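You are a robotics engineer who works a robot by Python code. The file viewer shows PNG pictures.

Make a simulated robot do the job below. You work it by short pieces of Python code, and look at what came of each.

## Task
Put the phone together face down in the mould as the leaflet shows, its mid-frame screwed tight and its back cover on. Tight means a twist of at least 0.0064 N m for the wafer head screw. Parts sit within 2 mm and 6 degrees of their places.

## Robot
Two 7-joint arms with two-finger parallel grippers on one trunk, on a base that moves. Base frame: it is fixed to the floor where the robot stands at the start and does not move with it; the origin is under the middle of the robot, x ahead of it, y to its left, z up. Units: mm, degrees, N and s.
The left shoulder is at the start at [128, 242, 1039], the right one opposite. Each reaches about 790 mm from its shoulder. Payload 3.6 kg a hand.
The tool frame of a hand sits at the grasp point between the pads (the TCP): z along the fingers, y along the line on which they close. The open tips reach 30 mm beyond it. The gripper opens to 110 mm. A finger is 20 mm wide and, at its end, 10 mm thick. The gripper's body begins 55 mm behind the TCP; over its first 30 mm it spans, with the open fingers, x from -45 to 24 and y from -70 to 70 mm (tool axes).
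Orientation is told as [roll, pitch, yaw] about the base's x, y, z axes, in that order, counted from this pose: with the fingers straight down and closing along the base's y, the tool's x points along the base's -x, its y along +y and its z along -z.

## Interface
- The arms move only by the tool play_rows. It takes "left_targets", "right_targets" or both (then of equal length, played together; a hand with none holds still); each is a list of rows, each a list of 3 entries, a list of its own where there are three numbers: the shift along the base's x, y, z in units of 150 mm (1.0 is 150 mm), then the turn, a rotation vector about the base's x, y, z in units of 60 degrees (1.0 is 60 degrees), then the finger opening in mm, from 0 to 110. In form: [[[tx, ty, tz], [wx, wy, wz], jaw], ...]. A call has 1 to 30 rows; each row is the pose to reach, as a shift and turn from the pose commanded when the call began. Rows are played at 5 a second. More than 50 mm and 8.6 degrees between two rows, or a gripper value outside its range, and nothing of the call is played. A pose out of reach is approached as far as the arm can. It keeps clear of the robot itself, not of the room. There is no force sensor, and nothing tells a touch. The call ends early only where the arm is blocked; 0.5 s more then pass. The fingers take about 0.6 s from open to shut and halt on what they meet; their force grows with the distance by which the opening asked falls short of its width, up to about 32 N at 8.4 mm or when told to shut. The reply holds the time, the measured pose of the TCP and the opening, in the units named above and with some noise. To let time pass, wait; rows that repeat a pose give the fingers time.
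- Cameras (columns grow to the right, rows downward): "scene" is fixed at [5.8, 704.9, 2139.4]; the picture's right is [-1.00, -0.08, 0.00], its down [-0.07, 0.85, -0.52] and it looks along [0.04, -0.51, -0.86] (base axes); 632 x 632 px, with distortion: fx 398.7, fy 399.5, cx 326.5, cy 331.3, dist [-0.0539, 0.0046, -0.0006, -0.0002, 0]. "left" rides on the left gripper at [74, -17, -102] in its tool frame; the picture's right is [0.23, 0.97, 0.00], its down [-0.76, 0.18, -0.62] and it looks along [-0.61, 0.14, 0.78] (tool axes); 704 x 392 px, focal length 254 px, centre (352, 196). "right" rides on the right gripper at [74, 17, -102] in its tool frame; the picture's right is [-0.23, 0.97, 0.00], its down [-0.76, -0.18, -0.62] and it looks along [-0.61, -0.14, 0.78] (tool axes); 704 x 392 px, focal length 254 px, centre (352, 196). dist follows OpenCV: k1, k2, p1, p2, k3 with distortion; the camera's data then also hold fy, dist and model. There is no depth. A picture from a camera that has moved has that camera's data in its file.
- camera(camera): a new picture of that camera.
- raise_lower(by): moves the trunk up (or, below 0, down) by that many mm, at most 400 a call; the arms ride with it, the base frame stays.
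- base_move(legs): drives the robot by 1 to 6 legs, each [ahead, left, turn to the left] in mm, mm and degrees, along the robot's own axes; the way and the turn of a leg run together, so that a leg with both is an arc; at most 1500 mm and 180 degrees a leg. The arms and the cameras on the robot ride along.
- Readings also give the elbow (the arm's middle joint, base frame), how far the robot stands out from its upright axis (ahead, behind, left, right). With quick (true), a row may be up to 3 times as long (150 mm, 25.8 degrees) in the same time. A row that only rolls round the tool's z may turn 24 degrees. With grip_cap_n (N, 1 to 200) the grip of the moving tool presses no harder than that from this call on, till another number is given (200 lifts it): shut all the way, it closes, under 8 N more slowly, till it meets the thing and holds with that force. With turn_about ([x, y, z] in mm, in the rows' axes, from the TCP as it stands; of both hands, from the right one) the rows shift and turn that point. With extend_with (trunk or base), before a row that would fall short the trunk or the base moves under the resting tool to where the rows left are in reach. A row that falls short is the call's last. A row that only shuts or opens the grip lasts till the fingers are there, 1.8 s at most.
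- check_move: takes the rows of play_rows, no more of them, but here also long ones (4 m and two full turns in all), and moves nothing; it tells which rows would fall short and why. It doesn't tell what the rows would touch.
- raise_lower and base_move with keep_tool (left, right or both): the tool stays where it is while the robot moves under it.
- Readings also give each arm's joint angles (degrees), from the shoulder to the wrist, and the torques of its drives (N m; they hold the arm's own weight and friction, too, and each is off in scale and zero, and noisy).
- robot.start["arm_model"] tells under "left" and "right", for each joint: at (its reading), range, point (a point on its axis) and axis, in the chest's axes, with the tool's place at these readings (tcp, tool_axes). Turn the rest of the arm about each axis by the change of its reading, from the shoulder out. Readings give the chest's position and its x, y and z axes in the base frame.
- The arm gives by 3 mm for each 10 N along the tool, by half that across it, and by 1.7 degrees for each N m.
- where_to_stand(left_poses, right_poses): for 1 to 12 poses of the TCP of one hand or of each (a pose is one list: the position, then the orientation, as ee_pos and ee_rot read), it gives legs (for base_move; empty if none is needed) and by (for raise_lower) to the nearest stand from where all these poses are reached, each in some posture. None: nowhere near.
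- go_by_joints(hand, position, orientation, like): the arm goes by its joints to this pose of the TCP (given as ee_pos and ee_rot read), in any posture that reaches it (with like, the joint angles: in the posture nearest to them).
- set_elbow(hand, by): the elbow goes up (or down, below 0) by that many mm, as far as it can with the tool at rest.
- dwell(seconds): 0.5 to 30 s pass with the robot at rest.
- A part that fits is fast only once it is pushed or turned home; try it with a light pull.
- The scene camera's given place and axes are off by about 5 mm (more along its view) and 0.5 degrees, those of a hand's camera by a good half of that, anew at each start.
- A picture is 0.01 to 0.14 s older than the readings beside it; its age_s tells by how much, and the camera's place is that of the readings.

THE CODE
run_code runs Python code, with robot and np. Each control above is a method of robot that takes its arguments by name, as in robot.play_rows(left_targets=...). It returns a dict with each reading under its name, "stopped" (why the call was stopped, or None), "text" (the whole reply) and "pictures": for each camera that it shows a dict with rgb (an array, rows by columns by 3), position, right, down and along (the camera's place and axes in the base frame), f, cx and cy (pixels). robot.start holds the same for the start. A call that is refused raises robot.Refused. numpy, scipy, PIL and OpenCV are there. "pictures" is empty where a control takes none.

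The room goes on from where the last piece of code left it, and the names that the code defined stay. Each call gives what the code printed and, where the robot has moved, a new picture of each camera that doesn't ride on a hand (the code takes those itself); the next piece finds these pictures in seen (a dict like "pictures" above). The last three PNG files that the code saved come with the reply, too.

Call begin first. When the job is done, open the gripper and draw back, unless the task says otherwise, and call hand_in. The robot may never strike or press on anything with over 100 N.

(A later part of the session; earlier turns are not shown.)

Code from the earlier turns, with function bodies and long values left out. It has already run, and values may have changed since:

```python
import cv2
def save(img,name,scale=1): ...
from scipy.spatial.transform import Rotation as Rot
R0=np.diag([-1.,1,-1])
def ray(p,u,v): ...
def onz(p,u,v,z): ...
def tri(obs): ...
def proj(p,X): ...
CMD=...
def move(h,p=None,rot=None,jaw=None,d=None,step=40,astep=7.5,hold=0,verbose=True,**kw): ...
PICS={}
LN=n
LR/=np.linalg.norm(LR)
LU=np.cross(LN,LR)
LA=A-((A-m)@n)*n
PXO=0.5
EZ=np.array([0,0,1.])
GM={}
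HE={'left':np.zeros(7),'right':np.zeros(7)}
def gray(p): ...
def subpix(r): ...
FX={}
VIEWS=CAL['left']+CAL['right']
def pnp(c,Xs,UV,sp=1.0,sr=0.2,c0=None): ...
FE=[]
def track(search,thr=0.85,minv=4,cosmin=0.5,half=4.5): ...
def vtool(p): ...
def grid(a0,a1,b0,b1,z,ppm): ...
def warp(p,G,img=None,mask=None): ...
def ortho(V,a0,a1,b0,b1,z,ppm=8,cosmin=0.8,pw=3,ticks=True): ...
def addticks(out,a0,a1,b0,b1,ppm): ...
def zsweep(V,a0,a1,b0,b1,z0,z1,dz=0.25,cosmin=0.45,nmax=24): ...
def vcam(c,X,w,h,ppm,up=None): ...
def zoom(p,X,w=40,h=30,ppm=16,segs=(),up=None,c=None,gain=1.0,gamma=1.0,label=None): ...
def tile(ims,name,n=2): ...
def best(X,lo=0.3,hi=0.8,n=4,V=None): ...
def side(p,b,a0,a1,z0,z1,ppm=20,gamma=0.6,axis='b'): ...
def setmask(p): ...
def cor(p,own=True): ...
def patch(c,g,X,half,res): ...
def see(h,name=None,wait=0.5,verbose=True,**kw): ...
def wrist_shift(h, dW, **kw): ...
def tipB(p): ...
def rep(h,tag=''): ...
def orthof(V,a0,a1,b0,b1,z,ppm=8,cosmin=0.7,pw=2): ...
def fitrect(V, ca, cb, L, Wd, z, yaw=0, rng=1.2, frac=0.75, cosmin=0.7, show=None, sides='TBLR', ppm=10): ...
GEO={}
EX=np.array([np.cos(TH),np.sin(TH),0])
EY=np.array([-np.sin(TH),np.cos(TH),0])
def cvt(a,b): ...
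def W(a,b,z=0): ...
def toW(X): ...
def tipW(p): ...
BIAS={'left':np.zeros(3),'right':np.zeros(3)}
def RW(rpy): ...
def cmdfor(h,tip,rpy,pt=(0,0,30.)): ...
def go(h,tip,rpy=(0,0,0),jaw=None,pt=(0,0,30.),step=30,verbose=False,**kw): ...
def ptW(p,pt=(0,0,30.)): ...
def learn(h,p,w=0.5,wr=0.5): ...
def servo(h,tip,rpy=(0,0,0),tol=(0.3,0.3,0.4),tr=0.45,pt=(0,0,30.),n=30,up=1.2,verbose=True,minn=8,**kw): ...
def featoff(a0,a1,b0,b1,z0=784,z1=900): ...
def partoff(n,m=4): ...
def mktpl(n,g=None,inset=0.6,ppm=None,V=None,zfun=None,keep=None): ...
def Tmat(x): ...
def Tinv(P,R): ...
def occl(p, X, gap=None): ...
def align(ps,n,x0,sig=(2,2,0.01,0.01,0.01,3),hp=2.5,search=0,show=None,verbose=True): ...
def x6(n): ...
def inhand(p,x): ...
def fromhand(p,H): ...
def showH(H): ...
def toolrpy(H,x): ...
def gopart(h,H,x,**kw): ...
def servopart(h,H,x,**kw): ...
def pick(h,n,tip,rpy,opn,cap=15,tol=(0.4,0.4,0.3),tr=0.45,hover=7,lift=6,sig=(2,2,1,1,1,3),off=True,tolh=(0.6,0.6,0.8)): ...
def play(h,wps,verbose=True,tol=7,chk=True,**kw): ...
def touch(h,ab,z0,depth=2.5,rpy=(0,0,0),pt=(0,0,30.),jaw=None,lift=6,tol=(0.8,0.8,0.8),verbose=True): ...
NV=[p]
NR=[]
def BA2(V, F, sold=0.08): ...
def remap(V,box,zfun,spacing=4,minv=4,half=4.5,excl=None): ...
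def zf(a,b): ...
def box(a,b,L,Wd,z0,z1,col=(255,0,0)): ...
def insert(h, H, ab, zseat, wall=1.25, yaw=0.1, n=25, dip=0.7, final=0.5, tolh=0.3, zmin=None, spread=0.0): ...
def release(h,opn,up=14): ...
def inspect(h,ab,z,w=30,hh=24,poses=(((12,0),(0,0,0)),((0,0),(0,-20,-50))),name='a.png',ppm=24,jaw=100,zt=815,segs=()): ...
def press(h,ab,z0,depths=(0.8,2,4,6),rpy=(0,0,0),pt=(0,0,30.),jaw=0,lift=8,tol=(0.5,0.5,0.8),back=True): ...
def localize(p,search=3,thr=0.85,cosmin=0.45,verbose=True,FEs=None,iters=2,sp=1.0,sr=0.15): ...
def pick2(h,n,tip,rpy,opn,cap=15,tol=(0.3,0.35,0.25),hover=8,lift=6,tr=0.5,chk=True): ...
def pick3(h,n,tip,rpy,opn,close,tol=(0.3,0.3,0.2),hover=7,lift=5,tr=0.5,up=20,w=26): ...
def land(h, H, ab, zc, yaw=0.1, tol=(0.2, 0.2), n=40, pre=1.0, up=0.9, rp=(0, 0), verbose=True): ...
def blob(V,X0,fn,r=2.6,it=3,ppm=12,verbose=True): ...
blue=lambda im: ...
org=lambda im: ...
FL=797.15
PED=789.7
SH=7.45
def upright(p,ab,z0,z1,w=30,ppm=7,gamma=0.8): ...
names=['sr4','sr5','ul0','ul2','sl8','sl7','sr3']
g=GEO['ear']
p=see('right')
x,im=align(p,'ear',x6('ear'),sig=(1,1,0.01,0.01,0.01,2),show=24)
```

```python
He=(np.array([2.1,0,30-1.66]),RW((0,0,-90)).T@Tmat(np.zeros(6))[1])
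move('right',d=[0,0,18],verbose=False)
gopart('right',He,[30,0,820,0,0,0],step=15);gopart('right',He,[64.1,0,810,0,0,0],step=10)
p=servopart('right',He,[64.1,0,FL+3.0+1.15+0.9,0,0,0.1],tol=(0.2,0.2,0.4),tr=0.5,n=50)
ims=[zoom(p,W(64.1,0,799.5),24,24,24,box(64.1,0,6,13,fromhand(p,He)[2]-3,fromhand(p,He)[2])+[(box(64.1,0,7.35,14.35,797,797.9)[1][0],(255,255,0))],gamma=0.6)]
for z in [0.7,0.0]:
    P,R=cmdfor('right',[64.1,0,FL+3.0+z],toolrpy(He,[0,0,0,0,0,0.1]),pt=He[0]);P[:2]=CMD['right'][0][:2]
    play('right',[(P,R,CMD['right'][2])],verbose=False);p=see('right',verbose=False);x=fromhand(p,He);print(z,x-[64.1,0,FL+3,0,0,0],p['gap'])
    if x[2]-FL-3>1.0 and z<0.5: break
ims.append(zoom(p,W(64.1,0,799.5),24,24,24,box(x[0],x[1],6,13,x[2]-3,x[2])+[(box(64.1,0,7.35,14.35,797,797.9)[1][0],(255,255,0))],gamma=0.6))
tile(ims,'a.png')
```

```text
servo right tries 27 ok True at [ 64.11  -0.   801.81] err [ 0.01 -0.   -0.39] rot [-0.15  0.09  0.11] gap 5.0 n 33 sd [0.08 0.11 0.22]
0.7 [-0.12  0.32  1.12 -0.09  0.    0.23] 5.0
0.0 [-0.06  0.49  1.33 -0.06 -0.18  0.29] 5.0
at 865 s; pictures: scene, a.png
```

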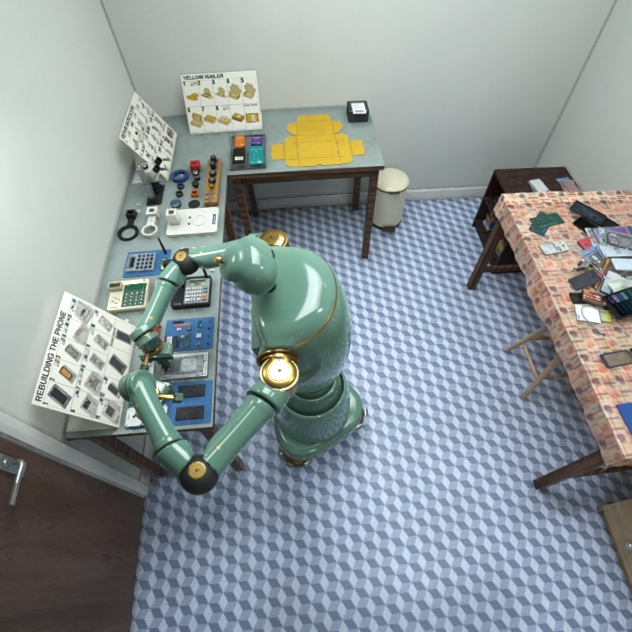

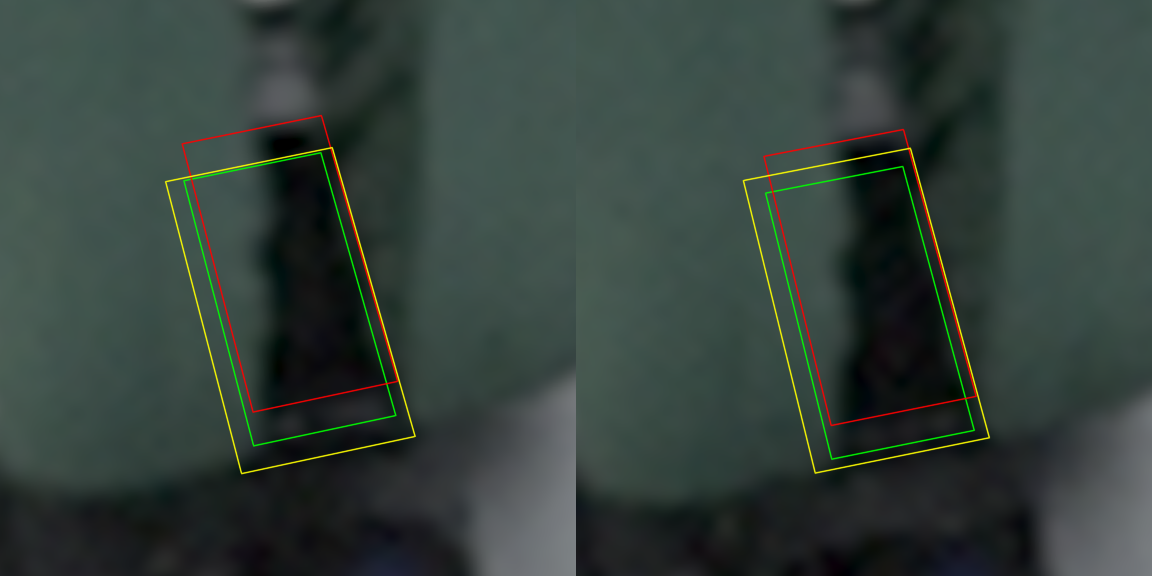

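```python
move('right',d=[0,0,4],verbose=False)
p=see('right')
def showloc(p,name='a.png'):
    im=cv2.resize(p['rgb'][:280],None,fx=2,fy=2,interpolation=cv2.INTER_CUBIC)
    for X,uv,e in zip(*p['locpts']): cv2.circle(im,(int(uv[0]*2),int(uv[1]*2)),4,(0,255,0) if e<0.4 else (255,0,0),1)
    save(im,name)
showloc(p)
```

```text
see tip [ 64.15  -2.46 802.11] rpy [  0.08  -0.12 -89.68] | read [ 63.41  -3.34 801.7 ] gap 5.0 | n 32 e 0.22 [0.13 0.11 0.29]
at 866 s; pictures: scene, a.png
```

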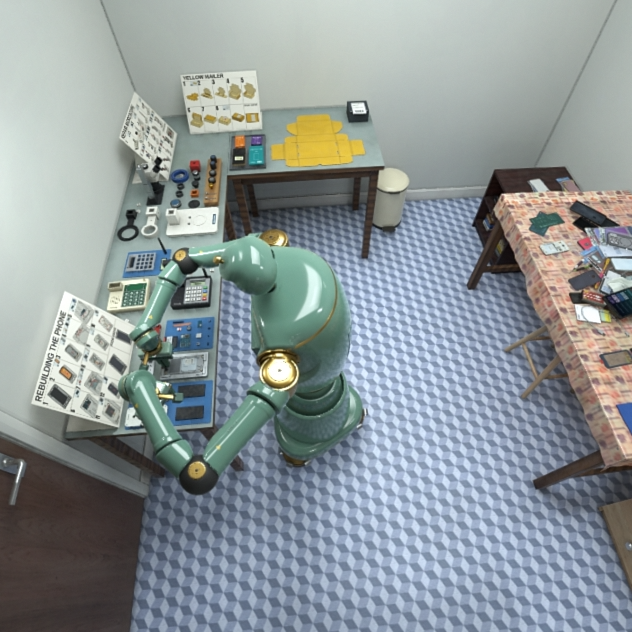

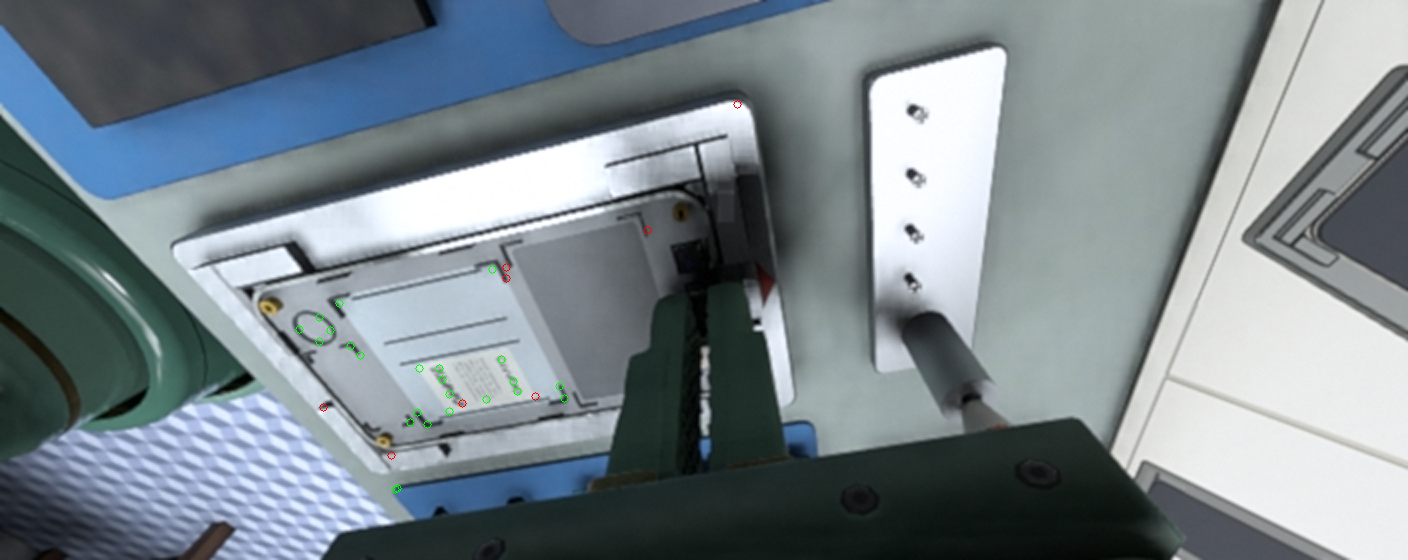

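```python
AXY=(np.array([1.,0,0]),np.array([0,1.,0]))
def patch(c,g,X,half,res,ax=AXY):
    n=int(round(half/res));a=np.arange(-n,n+1)*res
    G=np.array(X)[None,None]+a[None,:,None]*ax[0]+a[:,None,None]*ax[1]
    if (np.array(X)-c['position'])@c['along']<30: return None,None
    uv=(proj(c,G)-PXO).astype(np.float32)
    return cv2.remap(g,uv[...,0],uv[...,1],cv2.INTER_CUBIC),cv2.remap(c['mask'],uv[...,0],uv[...,1],cv2.INTER_NEAREST)
def onleaf(X): return abs((X-LA)@LN)<8 and X[2]>783 and toW(X)[0]>200
def match(cr,pr,X,c,p,search,half=5,res=0.33,thr=0.85):
    ax=(LR,LU) if onleaf(np.array(X)) else AXY
    T,m=patch(cr,gray(pr),X,half,res,ax)
    if T is None or m.min()==0: return None
    I,m=patch(c,gray(p),X,half+search,res,ax)
    if I is None: return None
    k=int(search/res*0.6)
    if m[k:-k,k:-k].min()==0: return None
    o=subpix(cv2.matchTemplate(I,T,cv2.TM_CCOEFF_NORMED))
    if o is None or o[2]<thr: return None
    return proj(c,np.array(X)+o[0]*res*ax[0]+o[1]*res*ax[1]),o[2]
def seedX(c,u,v,zfun):
    o,d=ray(c,u,v)
    t=((LA-o)@LN)/(d@LN)
    if t>0:
        X=o+t*d
        if X[2]>786 and 3<(X-LA)@LR<417 and (X-LA)@LU<290: return X,True
    if d[2]>-0.62: return None,False
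    w=toW(onz(c,u,v,792));return onz(c,u,v,zfun(*w[:2])),False
def remap(V,box,zfun,spacing=4,minv=4,half=4.5,excl=None):
    act=[f for f in FE if f['obs'] and not f.get('off')];AX=np.array([f['X'] for f in act])
    old={}
    for k,p in enumerate(V):
        for X,uv,e in zip(*p['locpts']):
            i=int(np.argmin(np.linalg.norm(AX-X,axis=1)))
            if np.linalg.norm(AX[i]-X)<1e-6: old.setdefault(i,[]).append((k,uv))
    FO=[dict(X=AX[i],o=o,old=True,f=act[i]) for i,o in old.items()]
    NEW=[];have=[AX[i] for i in old]
    for pr in V:
        c=cor(pr);g=cv2.cvtColor(pr['rgb'],cv2.COLOR_RGB2GRAY)
        pts=cv2.goodFeaturesToTrack(g,400,0.005,5,mask=cv2.erode(c['mask'],np.ones((13,13),np.uint8)),blockSize=5)[:,0]+PXO
        for u,v in pts:
            X,lf=seedX(c,u,v,zfun)
            if X is None: continue
            w=toW(X)
            if not lf and (not(box[0]<w[0]<box[1] and box[2]<w[1]<box[3]) or (excl and excl(*w[:2]))): continue
            if have and np.linalg.norm((np.array(have)-X)[:,:2+lf],axis=1).min()<(spacing*2.5 if lf else spacing): continue
            have.append(X);NEW.append(dict(X=X,ref=pr,uv=np.array([u,v]),old=False,lf=lf))
    for search,thr in[(3.5,0.85),(1.5,0.88)]:
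        C=[cor(p) for p in V];G=[]
        for f in NEW:
            cr=cor(f['ref']);o,d=ray(cr,*f['uv']);X=o+d*((f['X']-o)@d);ob=[];nn=LN if f['lf'] else EZ
            for k,(p,c) in enumerate(zip(V,C)):
                if p is f['ref']: ob.append((k,f['uv']));continue
                d=c['position']-X;uv=proj(c,X)
                if d@nn/np.linalg.norm(d)<0.5 or not(0<uv[0]<704 and 0<uv[1]<330): continue
                m=match(cr,f['ref'],X,c,p,search,thr=thr,half=half)
                if m is not None: ob.append((k,m[0]))
            if len(ob)>=minv:
                X,e=tri([(C[k],*uv) for k,uv in ob])
                if (onleaf(X) if f['lf'] else 778<X[2]<830) and np.median(e)<0.5: f['X']=X;f['o']=ob;G.append(f)
        NEW=G;BA2(V,FO+NEW)
    n=0
    for f in NEW:
        good=[(V[k],uv) for (k,uv),e in zip(f['o'],f['e']) if e<0.35]
        if len(good)>=minv and len(good)>=0.7*len(f['o']):
            dd=np.array([cor(v)['position']-f['X'] for v,_ in good]);ds=np.linalg.norm(dd,axis=1)
            FE.append(dict(X=f['X'],obs=[1],views=good,dist=ds,dirs=dd/ds[:,None],ref=f['ref'],uv=f['uv']));n+=1
    nb=0
    for f in FO:
        if len(f['e'])>=3 and np.median(f['e'])>0.5: f['f']['off']=True;nb+=1
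    print('added',n,'dropped',nb)
V3=[p]
for t,r_ in [((64,-2,815),(0,0,-90)),((50,15,812),(0,0,-90)),((55,-25,815),(0,0,-90)),((30,-10,815),(0,0,-90)),((35,0,835),(0,0,-70)),((30,-30,830),(0,0,-60)),((40,-5,850),(0,10,-90)),((40,-40,825),(0,-10,-90))]:
    go('right',t,r_,step=15);V3.append(see('right'))
remap(V3+[NR[8],NR[9],NR[10],NR[11],NV[5],NV[2]],(-110,210,-230,240),zf,excl=lambda a,b:50<a<72 and -25<b<22)
go('right',(64,-2,815),(0,0,-90),step=15);go('right',(64,-2,804),(0,0,-90),step=15);p=see('right');showloc(p)
```

```text
see tip [ 63.68  -2.09 815.12] rpy [ -0.15  -0.12 -89.71] | read [ 64.19  -2.97 815.  ] gap 5.0 | n 34 e 0.27 [0.11 0.09 0.18]
see tip [ 49.05  14.57 811.93] rpy [ -0.17  -0.07 -89.68] | read [ 49.94  14.08 811.4 ] gap 5.0 | n 31 e 0.18 [0.11 0.11 0.21]
see tip [ 54.52 -24.98 814.22] rpy [ -0.13  -0.07 -89.71] | read [ 55.64 -26.03 814.7 ] gap 5.0 | n 38 e 0.24 [0.09 0.08 0.19]
see tip [ 30.07 -10.95 814.4 ] rpy [ -0.17  -0.11 -89.68] | read [ 30.29 -11.49 814.8 ] gap 5.0 | n 44 e 0.22 [0.05 0.06 0.11]
see tip [ 35.51   0.41 834.39] rpy [ -0.28  -0.05 -69.92] | read [ 36.2    0.59 834.2 ] gap 5.0 | n 65 e 0.16 [0.04 0.05 0.1 ]
see tip [ 30.01 -29.63 830.54] rpy [ -0.17   0.02 -59.9 ] | read [ 30.5  -30.22 829.5 ] gap 5.0 | n 89 e 0.23 [0.03 0.04 0.07]
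see tip [ 39.75  -4.82 849.86] rpy [ -0.29   9.99 -89.56] | read [ 38.9   -4.37 849.85] gap 5.0 | n 42 e 0.18 [0.07 0.07 0.13]
see tip [ 39.77 -39.78 826.1 ] rpy [  0.05  -9.95 -89.53] | read [ 39.49 -38.62 825.76] gap 5.0 | n 68 e 0.26 [0.06 0.05 0.09]
BA2 feats 250 new 87 obs 1160 med 0.139 90% 0.49
BA2 feats 239 new 76 obs 1103 med 0.135 90% 0.44
added 56 dropped 4
see tip [ 63.27  -1.86 803.45] rpy [ -0.03  -0.05 -89.61] | read [ 63.35  -1.59 803.1 ] gap 5.0 | n 66 e 0.13 [0.04 0.02 0.04]
at 879 s; pictures: scene, a.png
```

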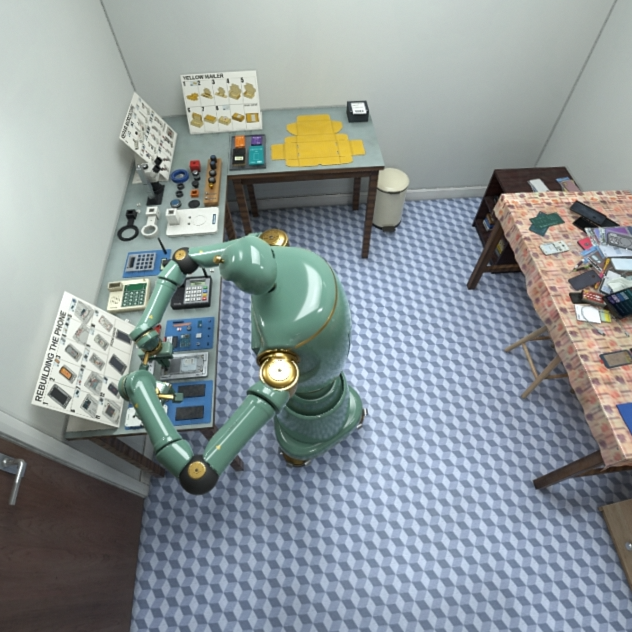

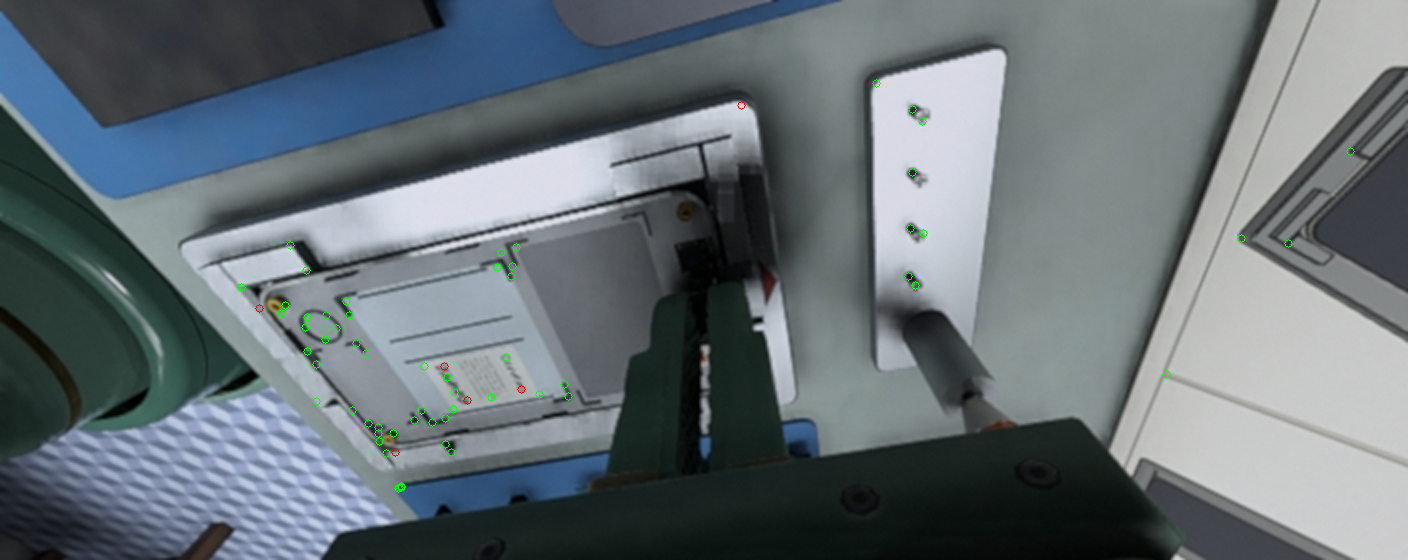

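```python
def pecks(h,H,ab,zseat,zok,zcmd,n=12,yaw=0.1,up=1.2,spread=0.0,wall=1.15):
    X=lambda z,o=(0,0):[ab[0]+o[0],ab[1]+o[1],z,0,0,yaw]
    for i in range(n):
        o=np.random.randn(2)*spread
        P,R=cmdfor(h,X(zseat+zcmd,o)[:3],toolrpy(H,X(0)),pt=H[0]);j=CMD[h][2];U=P+[0,0,wall+up-zcmd]
        play(h,[(U,R,j)]*2+[(P,R,j)],verbose=False,chk=False)
        p=see(h,verbose=False);x=fromhand(p,H);print('  try',i,'off',x[:2]-ab,'z above seat %.2f'%(x[2]-zseat),'gap',p['gap'])
        if x[2]-zseat<zok: return p,x,True
        t,Rv=vtool(p);Pc,Rc=p['cmd'];BIAS[h][:2]+=0.3*(((t+30*Rv[:,2])-(Pc+30*Rc[:,2]))[:2]-BIAS[h][:2])
    return p,x,False
p=servopart('right',He,[64.1,0,FL+3.0+2.4,0,0,0.1],tol=(0.35,0.35,0.5),tr=0.5)
p,x,ok=pecks('right',He,np.array([64.1,0.]),FL+3.0,0.72,0.1,n=8)
save(zoom(p,W(64.1,0,799.5),24,24,24,box(x[0],x[1],6,13,x[2]-3,x[2])+[(box(64.1,0,7.35,14.35,797,797.9)[1][0],(255,255,0))],gamma=0.6),'a.png')
```

```text
servo right tries 5 ok True at [ 64.33   0.32 802.58] err [0.23 0.32 0.03] rot [-0.04  0.02  0.3 ] gap 5.0 n 65 sd [0.04 0.02 0.04]
  try 0 off [-0.25  0.46] z above seat 0.57 gap 5.0
at 887 s; pictures: scene, a.png
```

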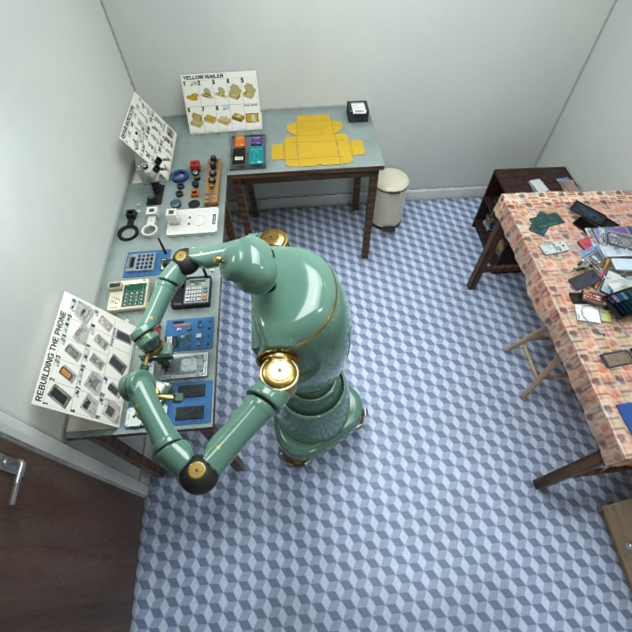

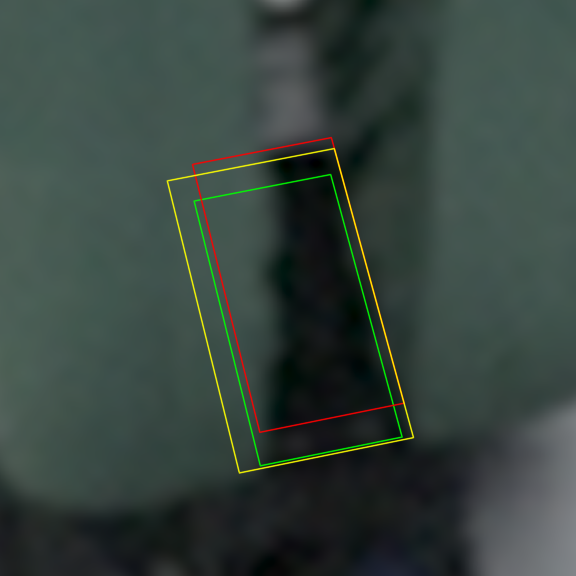

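```python
q=release('right',9.5)
go('right',(40,0,820),(0,0,-90));go('right',(40,0,820),(0,0,0))
V=inspect('right',(64.1,0),FL+3.0,poses=(((2,-12),(0,0,0)),((-15,0),(0,-28,0))),segs=box(64.1,0,6,13,FL,FL+3.0),w=44,ppm=17,hh=26)
gr=lambda im:im.sum(-1)
mktpl('ear',inset=0.7);x=align(V,'ear',[64.1,0,FL+3,0,0,0],sig=(1,1,1,0.01,0.01,3))
```

```text
align ear [ 64.27   0.15 800.36   0.     0.    -0.05] ncc 0.96 vis 1.00 sd [0.05 0.05 0.06 0.01 0.01 0.43]
at 896 s; pictures: scene, a.png
```

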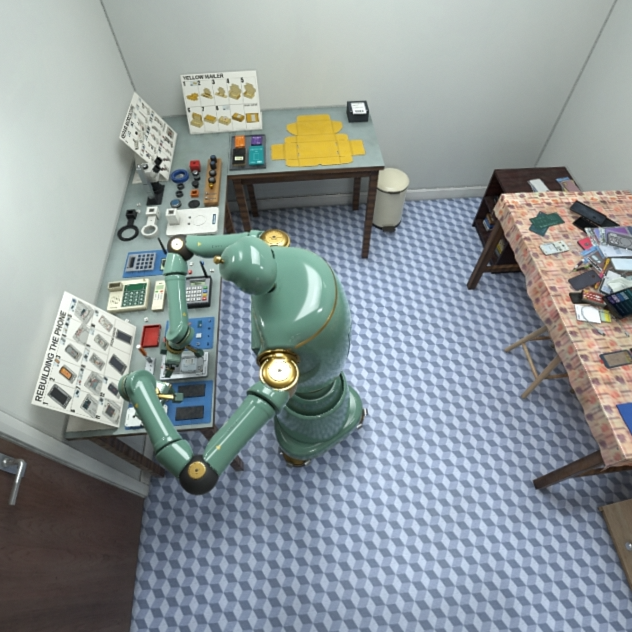

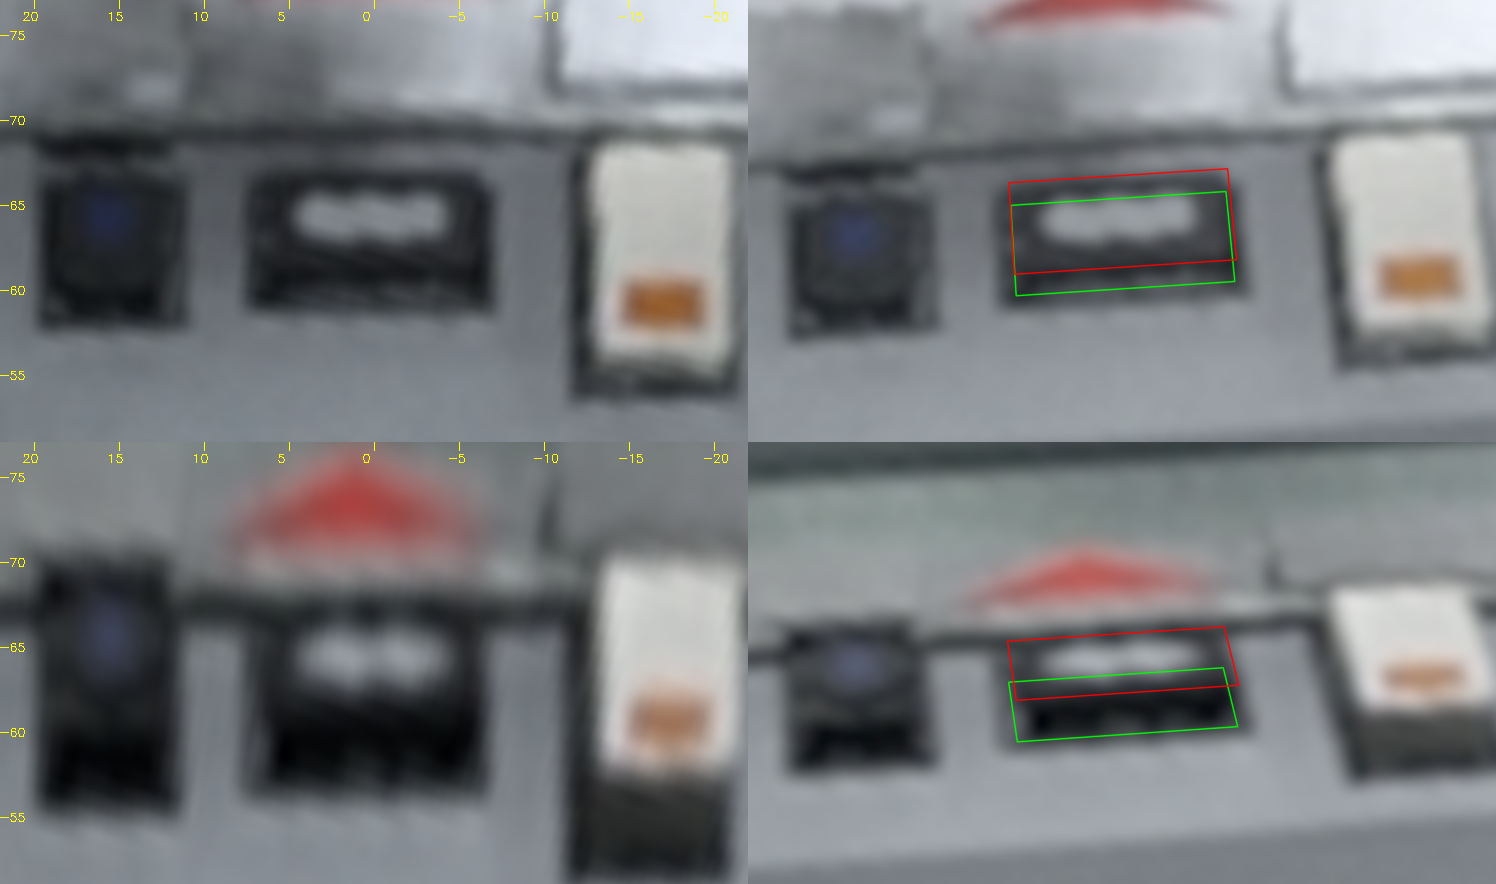

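```python
print(featoff(55,73,-10,10,790,810))
go('right',(58,0,815),(0,0,0),jaw=0)
press('right',(60,-0.3),FL+3.0,depths=(0.7,2,4.5),back=False)
go('right',(40,-60,830),jaw=60)
print('sock',zsweep(VIEWS,-43,-36.5,-177,-165,789,794,0.25,cosmin=0.5),'can',zsweep(VIEWS,-54,-45.5,-182,-172,790,796,0.25,cosmin=0.5))
ims=[ortho(VIEWS,-56,-34,-202,-163,z,19,cosmin=0.8) for z in (790.7,791.6,793.3)]
X=W(-45,-182,791);ims+=[zoom(p,X,39,22,19,gamma=0.6) for p in best(X,0.3,0.85,n=3)]
tile(ims,'a.png')
print('motor');MO=blob([p for p in best(W(-83,-198,792.5),0.6,1,n=14)],W(-83,-198,792.6),lambda im:(im[...,2]-im[...,0])/(im.sum(-1)+30)*(im[...,2]>0),r=4.2)
X=W(*MO);tile([ortho(VIEWS,MO[0]-9,MO[0]+9,MO[1]-9,MO[1]+9,792.6,20)]+[zoom(p,X,18,18,20,gamma=0.6) for p in best(X,0.3,0.85,n=3)],'b.png',4)
```

```text
4
  press 0.7 [59.92  0.07] z-FL 3.21 rpy [-0.07 -0.01 -0.22]
  press 2.0 [59.91  0.07] z-FL 3.22 rpy [-0.08 -0.02 -0.23]
  press 4.5 [59.91  0.08] z-FL 3.13 rpy [-0.08 -0.09 -0.25]
sock (790.53, 0.7, 24) can (793.16, 0.91, 24)
motor
[ -82.81 -197.55  793.26] res 0.08 14
at 905 s; pictures: scene, a.png, b.png
```

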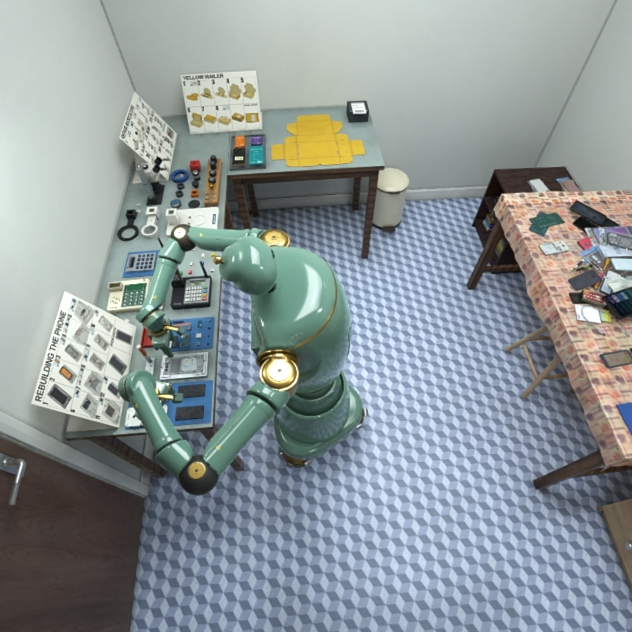

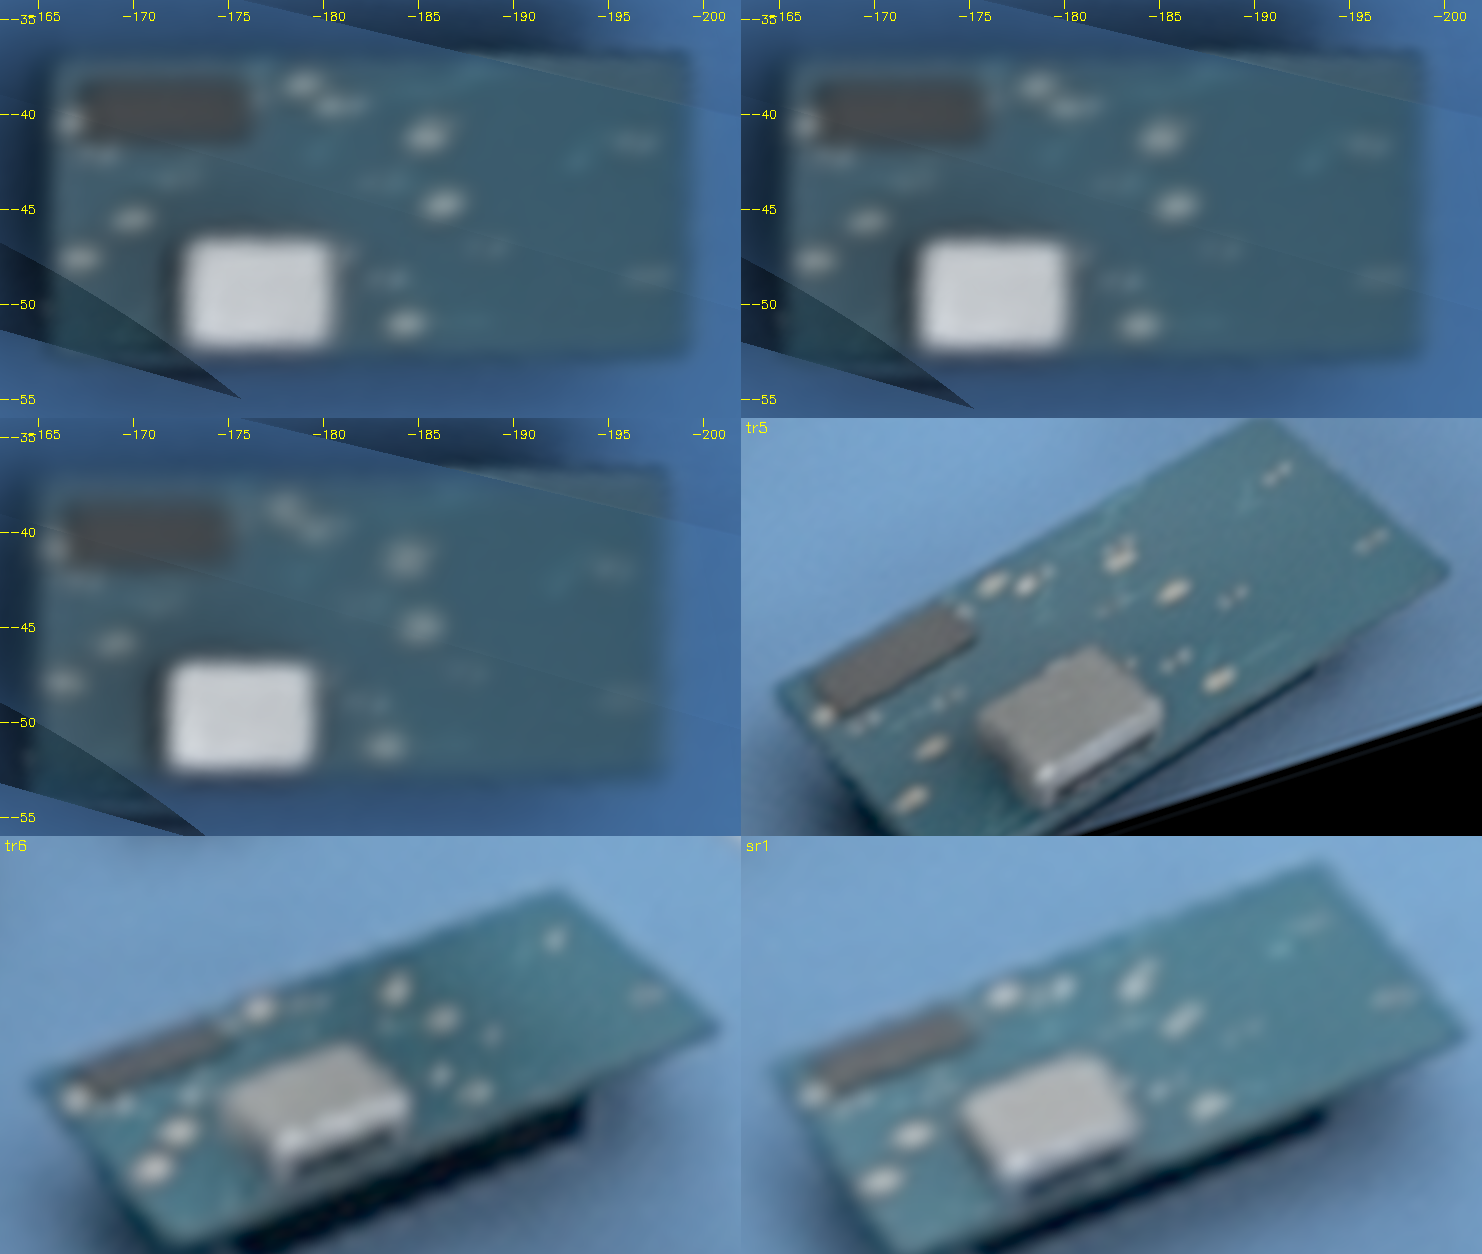

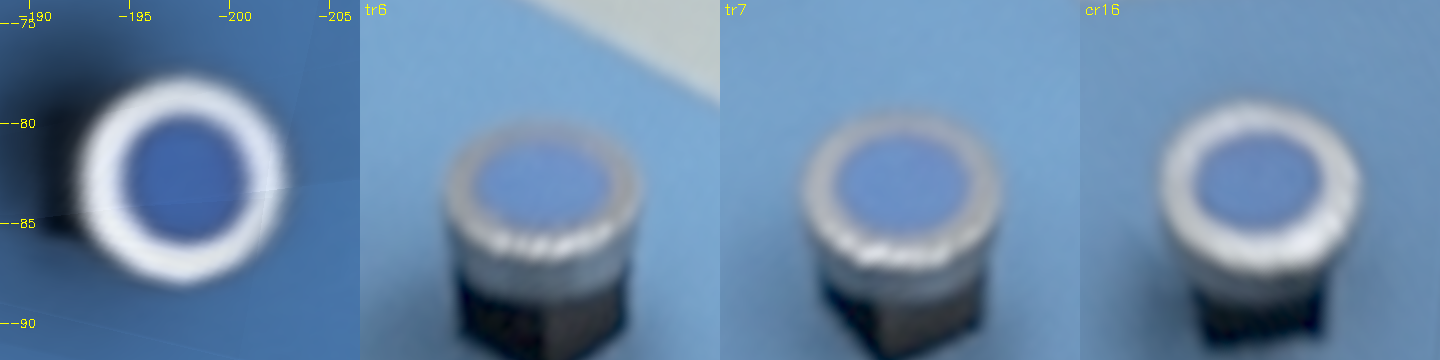

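```python
GEO['sub'][:]=[-44.8,-182.6,16,33.8,0,790.65]
mktpl('sub',inset=-0.6,keep=lambda u,v:~((u<-0.5)&(np.abs(v-7)<6.5)))
go('right',(-43.4,-175.6,825),jaw=30)
p=see('right');x=align(p,'sub',x6('sub'),sig=(1,1,0.01,0.01,0.01,2))
H0,H1=pick3('right','sub',(-43.4,-175.6,791.5),(0,0,0),12,5.8,w=44,tol=(0.35,0.3,0.2))
p=PICS['g_sub2'];x,im=align(p,'sub',fromhand(p,H1),sig=(1,1,0.01,0.01,0.01,2),show=18);save(im,'b.png');showH(inhand(p,x))
```

```text
see tip [ -42.5  -175.52  824.31] rpy [-0.14  0.01 -0.26] | read [ -42.23 -175.65  824.1 ] gap 30.3 | n 82 e 0.25 [0.06 0.04 0.06]
align sub [ -44.83 -182.66  790.65    0.      0.      0.08] ncc 0.69 vis 1.00 sd [0.01 0.01 0.01 0.01 0.01 0.07]
servo right tries 3 ok True at [ -43.19 -175.52  791.48] err [ 0.21  0.08 -0.02] rot [-0.15  0.03 -0.26] gap 12.0 n 48 sd [0.06 0.03 0.05]
see tip [ -43.22 -175.12  791.61] rpy [-0.15  0.07 -0.25] | read [ -42.88 -176.47  792.2 ] gap 6.9 | n 49 e 0.22 [0.05 0.03 0.05]
in hand [ 1.57 -7.08  0.85] [ 0.14 -0.06  0.26]
in hand [ 1.55 -7.49  0.98] [ 0.15 -0.07  0.25]
see tip [ -43.83 -175.56  796.51] rpy [-0.15  0.1  -0.27] | read [ -43.41 -174.85  795.7 ] gap 6.9 | n 60 e 0.17 [0.05 0.03 0.05]
align sub [ -44.69 -182.69  795.55    0.      0.03   -4.97] ncc 0.61 vis 0.23 sd [0.04 0.03 0.01 0.01 0.01 0.19]
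in hand [ 0.83 -7.14  0.98] [ 0.16 -0.06 -4.71]
at 919 s; pictures: scene, a.png, b.png
```

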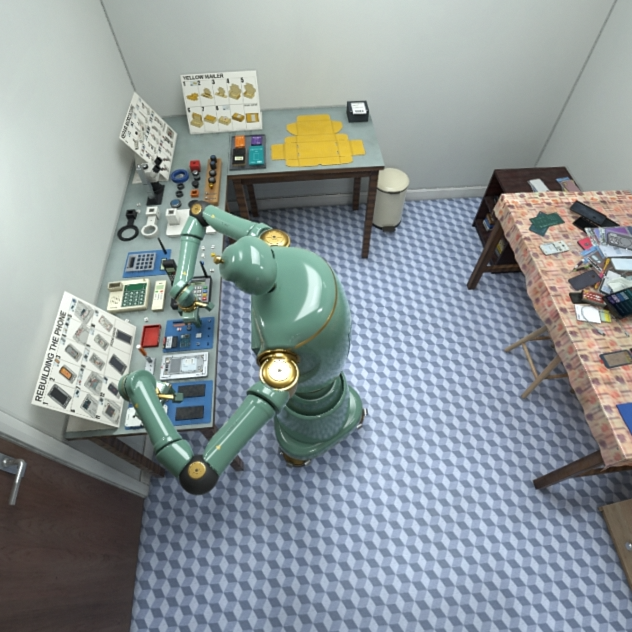

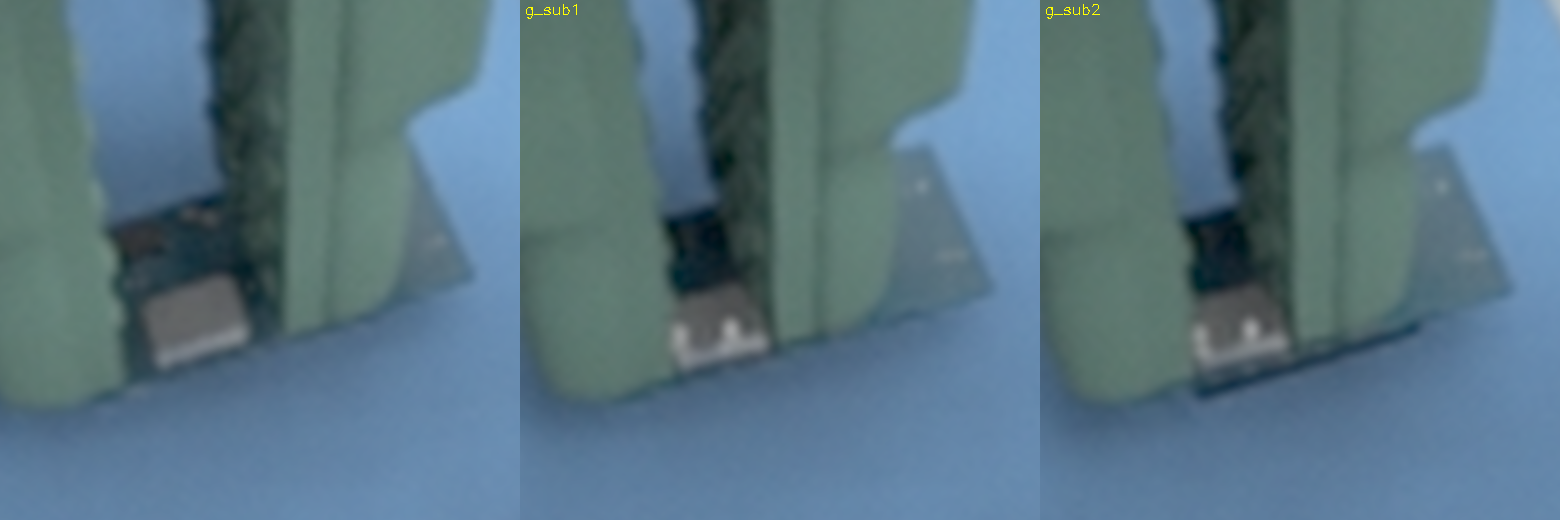

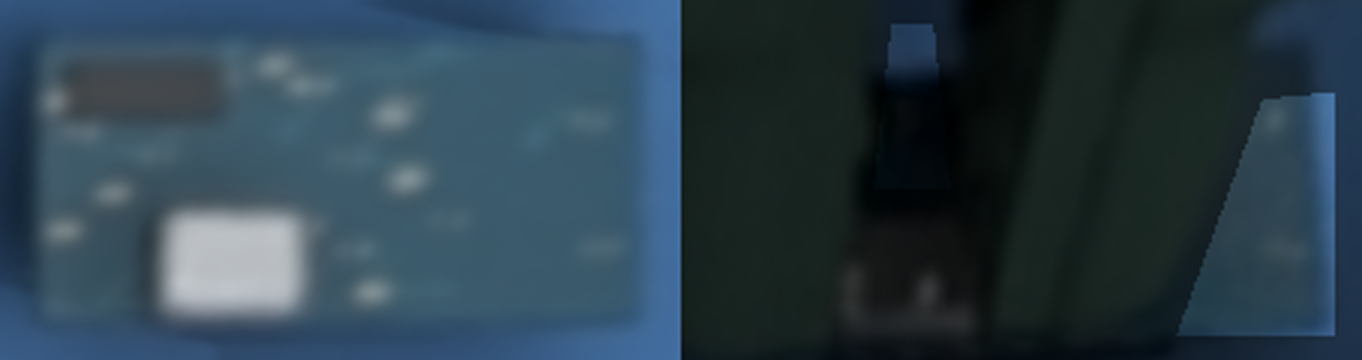

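```python
def rbox(x,L,Wd,h,c=(0,0,0),col=(255,0,0)):
    P,R=Tmat(np.array(x,float));f=lambda z:[P+R@np.array([c[0]+i*L/2,c[1]+j*Wd/2,c[2]+z]) for i,j in[(1,1),(1,-1),(-1,-1),(-1,1),(1,1)]]
    return ([(f(-h),(0,255,0))] if h else [])+[(f(0),col)]
Hs=(np.array([1.55,-7.0,30.98]),R0.copy())
def subsegs(x): return rbox(x,16,33.8,0)+rbox(x,5.7,7.6,0,(-4.9,7.0,2.6),(255,255,0))
go('right',(-43,-175,815),step=8);go('right',(-20,-20,815),step=15);p=see('right')
ims=[]
for q,xx in [(PICS['g_sub0'],x6('sub')),(PICS['g_sub2'],fromhand(PICS['g_sub2'],Hs)),(p,fromhand(p,Hs))]:
    ims.append(zoom(q,W(*xx[:3]),44,26,30,subsegs(xx),gamma=0.6))
tile(ims,'a.png',1)
```

```text
see tip [-19.74 -20.55 815.55] rpy [-0.08  0.09 -0.17] | read [-19.08 -19.7  815.1 ] gap 6.9 | n 137 e 0.21 [0.02 0.03 0.04]
at 923 s; pictures: scene
```

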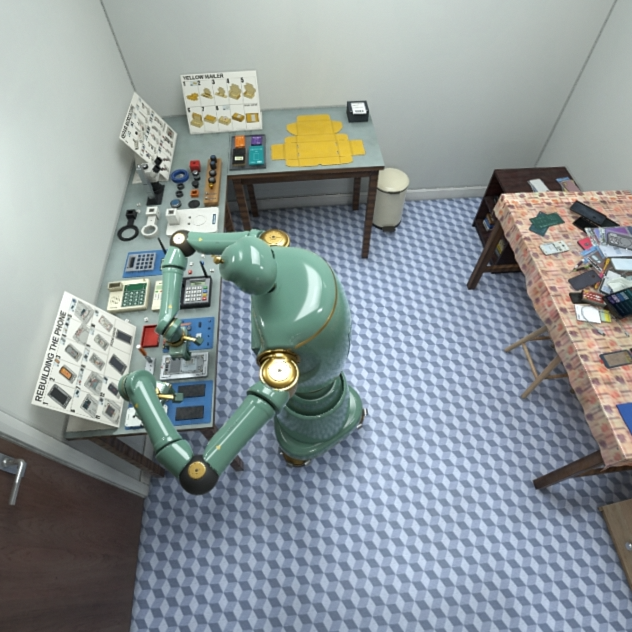

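```python
ims=[]
for q,xx in [(PICS['g_sub0'],x6('sub')),(PICS['g_sub2'],fromhand(PICS['g_sub2'],Hs)),(p,fromhand(p,Hs))]:
    ims.append(zoom(q,W(*xx[:3]),42,26,18,subsegs(xx),gamma=0.6))
tile(ims,'a.png',2)
```

```text
at 923 s; pictures: a.png
```

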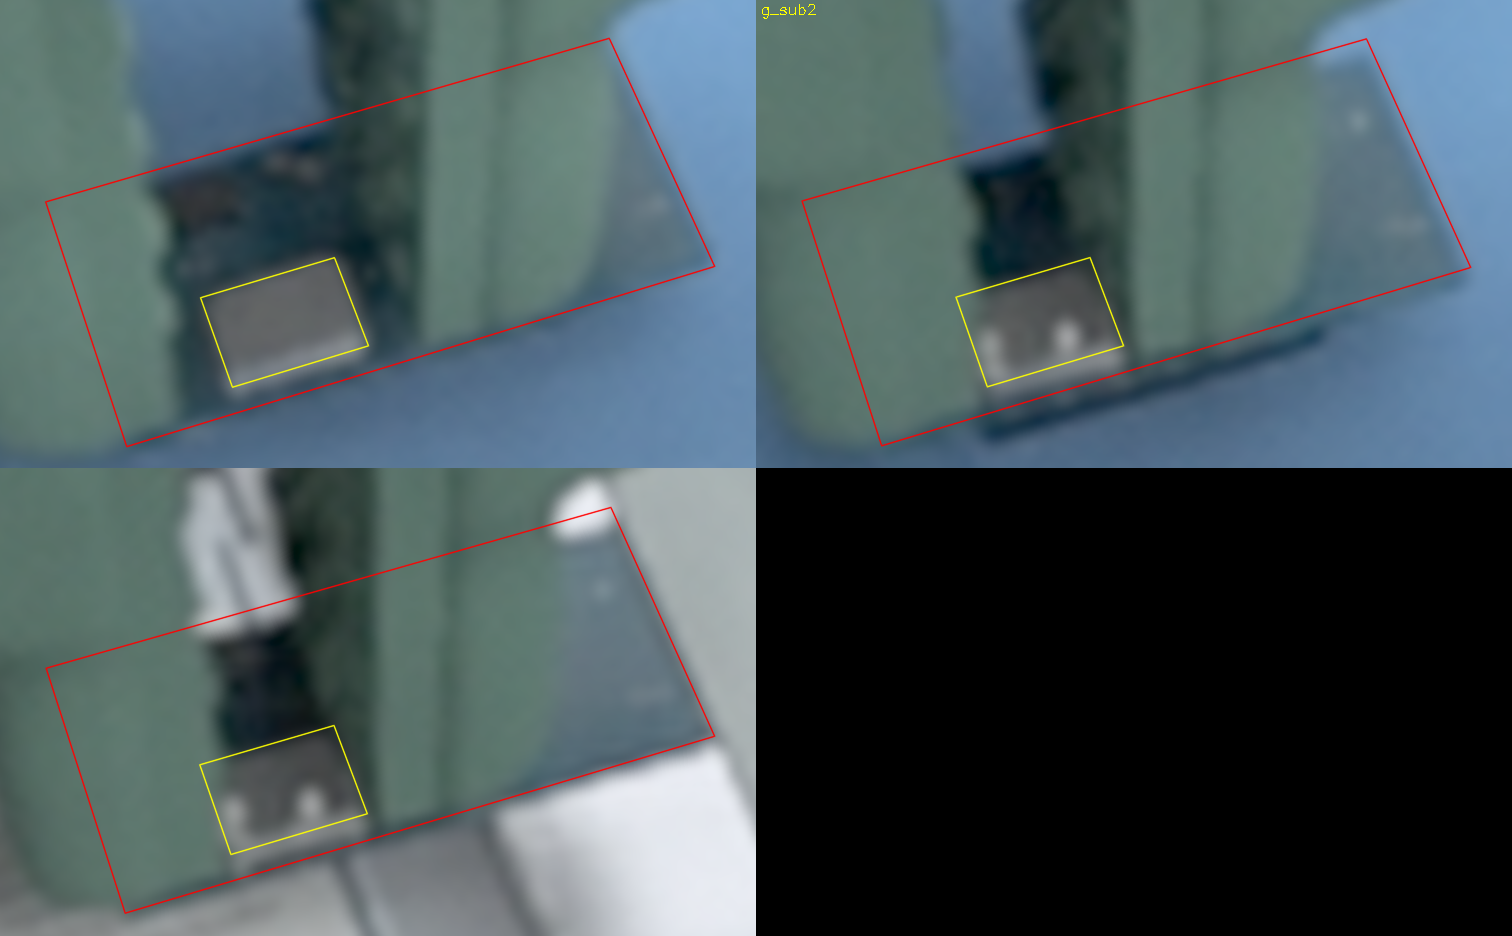

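```python
Hs=(np.array([2.15,-7.0,30.98]),R0@Rot.from_euler('z',-0.7,degrees=True).as_matrix())
SUB=np.array([-60.1,-7.2]);zs=790.65+SH
gopart('right',Hs,[*SUB,808,0,0,0.1],step=15)
p=servopart('right',Hs,[*SUB,zs+2.3,0,0,0.1],tol=(0.3,0.3,0.5),tr=0.4)
p,x,ok=pecks('right',Hs,SUB,zs,0.5,-0.1,n=8)
wall=[(box(*SUB,17.3,35.3,797,798)[1][0],(0,255,255))]
save(zoom(p,W(*SUB,798),46,30,24,subsegs(x)+wall,gamma=0.6),'a.png')
```

```text
servo right tries 3 ok True at [-59.95  -7.12 800.32] err [ 0.15  0.08 -0.08] rot [-0.18  0.09 -0.03] gap 6.9 n 57 sd [0.04 0.05 0.05]
  try 0 off [-0.46  0.24] z above seat 0.05 gap 6.9
at 929 s; pictures: scene, a.png
```

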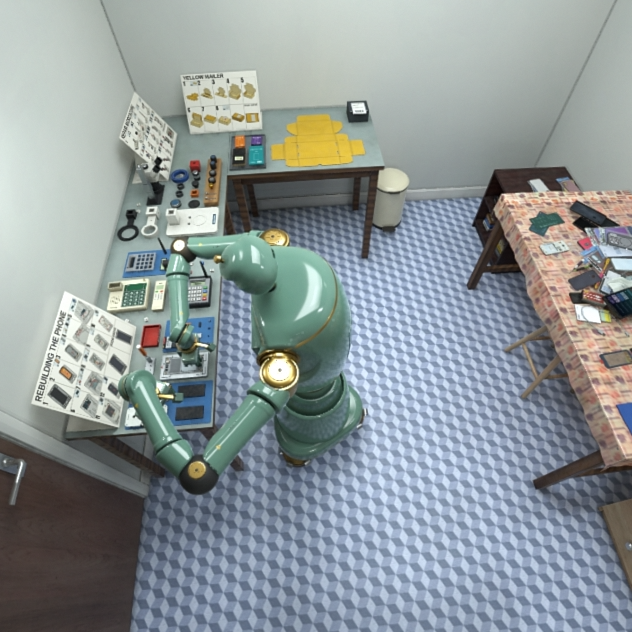

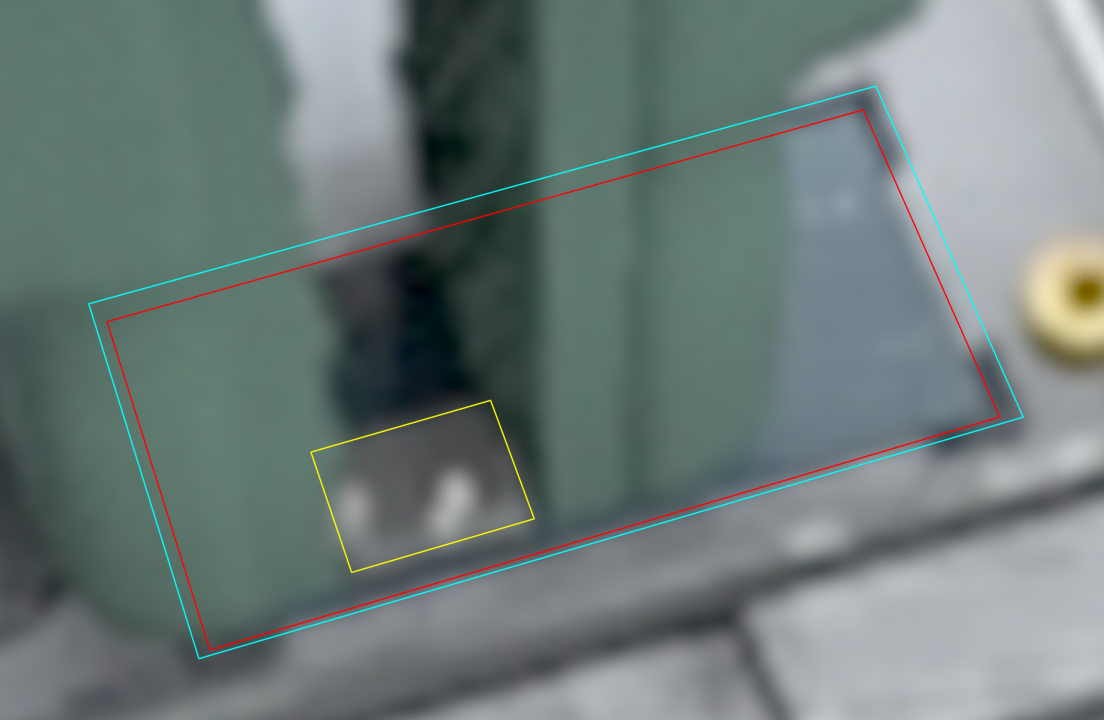

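```python
q=release('right',11)
print(featoff(-73,-48,-29,14,790,810))
V=inspect('right',SUB,zs,poses=(((35,-10),(0,0,0)),((10,0),(0,-28,0))),segs=subsegs([*SUB,zs,0,0,0.1]),w=44,ppm=17,hh=26)
mktpl('sub',inset=0.7,keep=lambda u,v:~((u<-0.5)&(np.abs(v-7)<6.5)))
x=align(V,'sub',[*SUB,zs,0,0,0],sig=(1,1,1,3,3,3))
```

```text
11
align sub [-60.13  -7.23 797.65   0.32   1.74   0.15] ncc 0.75 vis 1.00 sd [0.01 0.01 0.02 0.1  0.13 0.06]
at 935 s; pictures: scene, a.png
```

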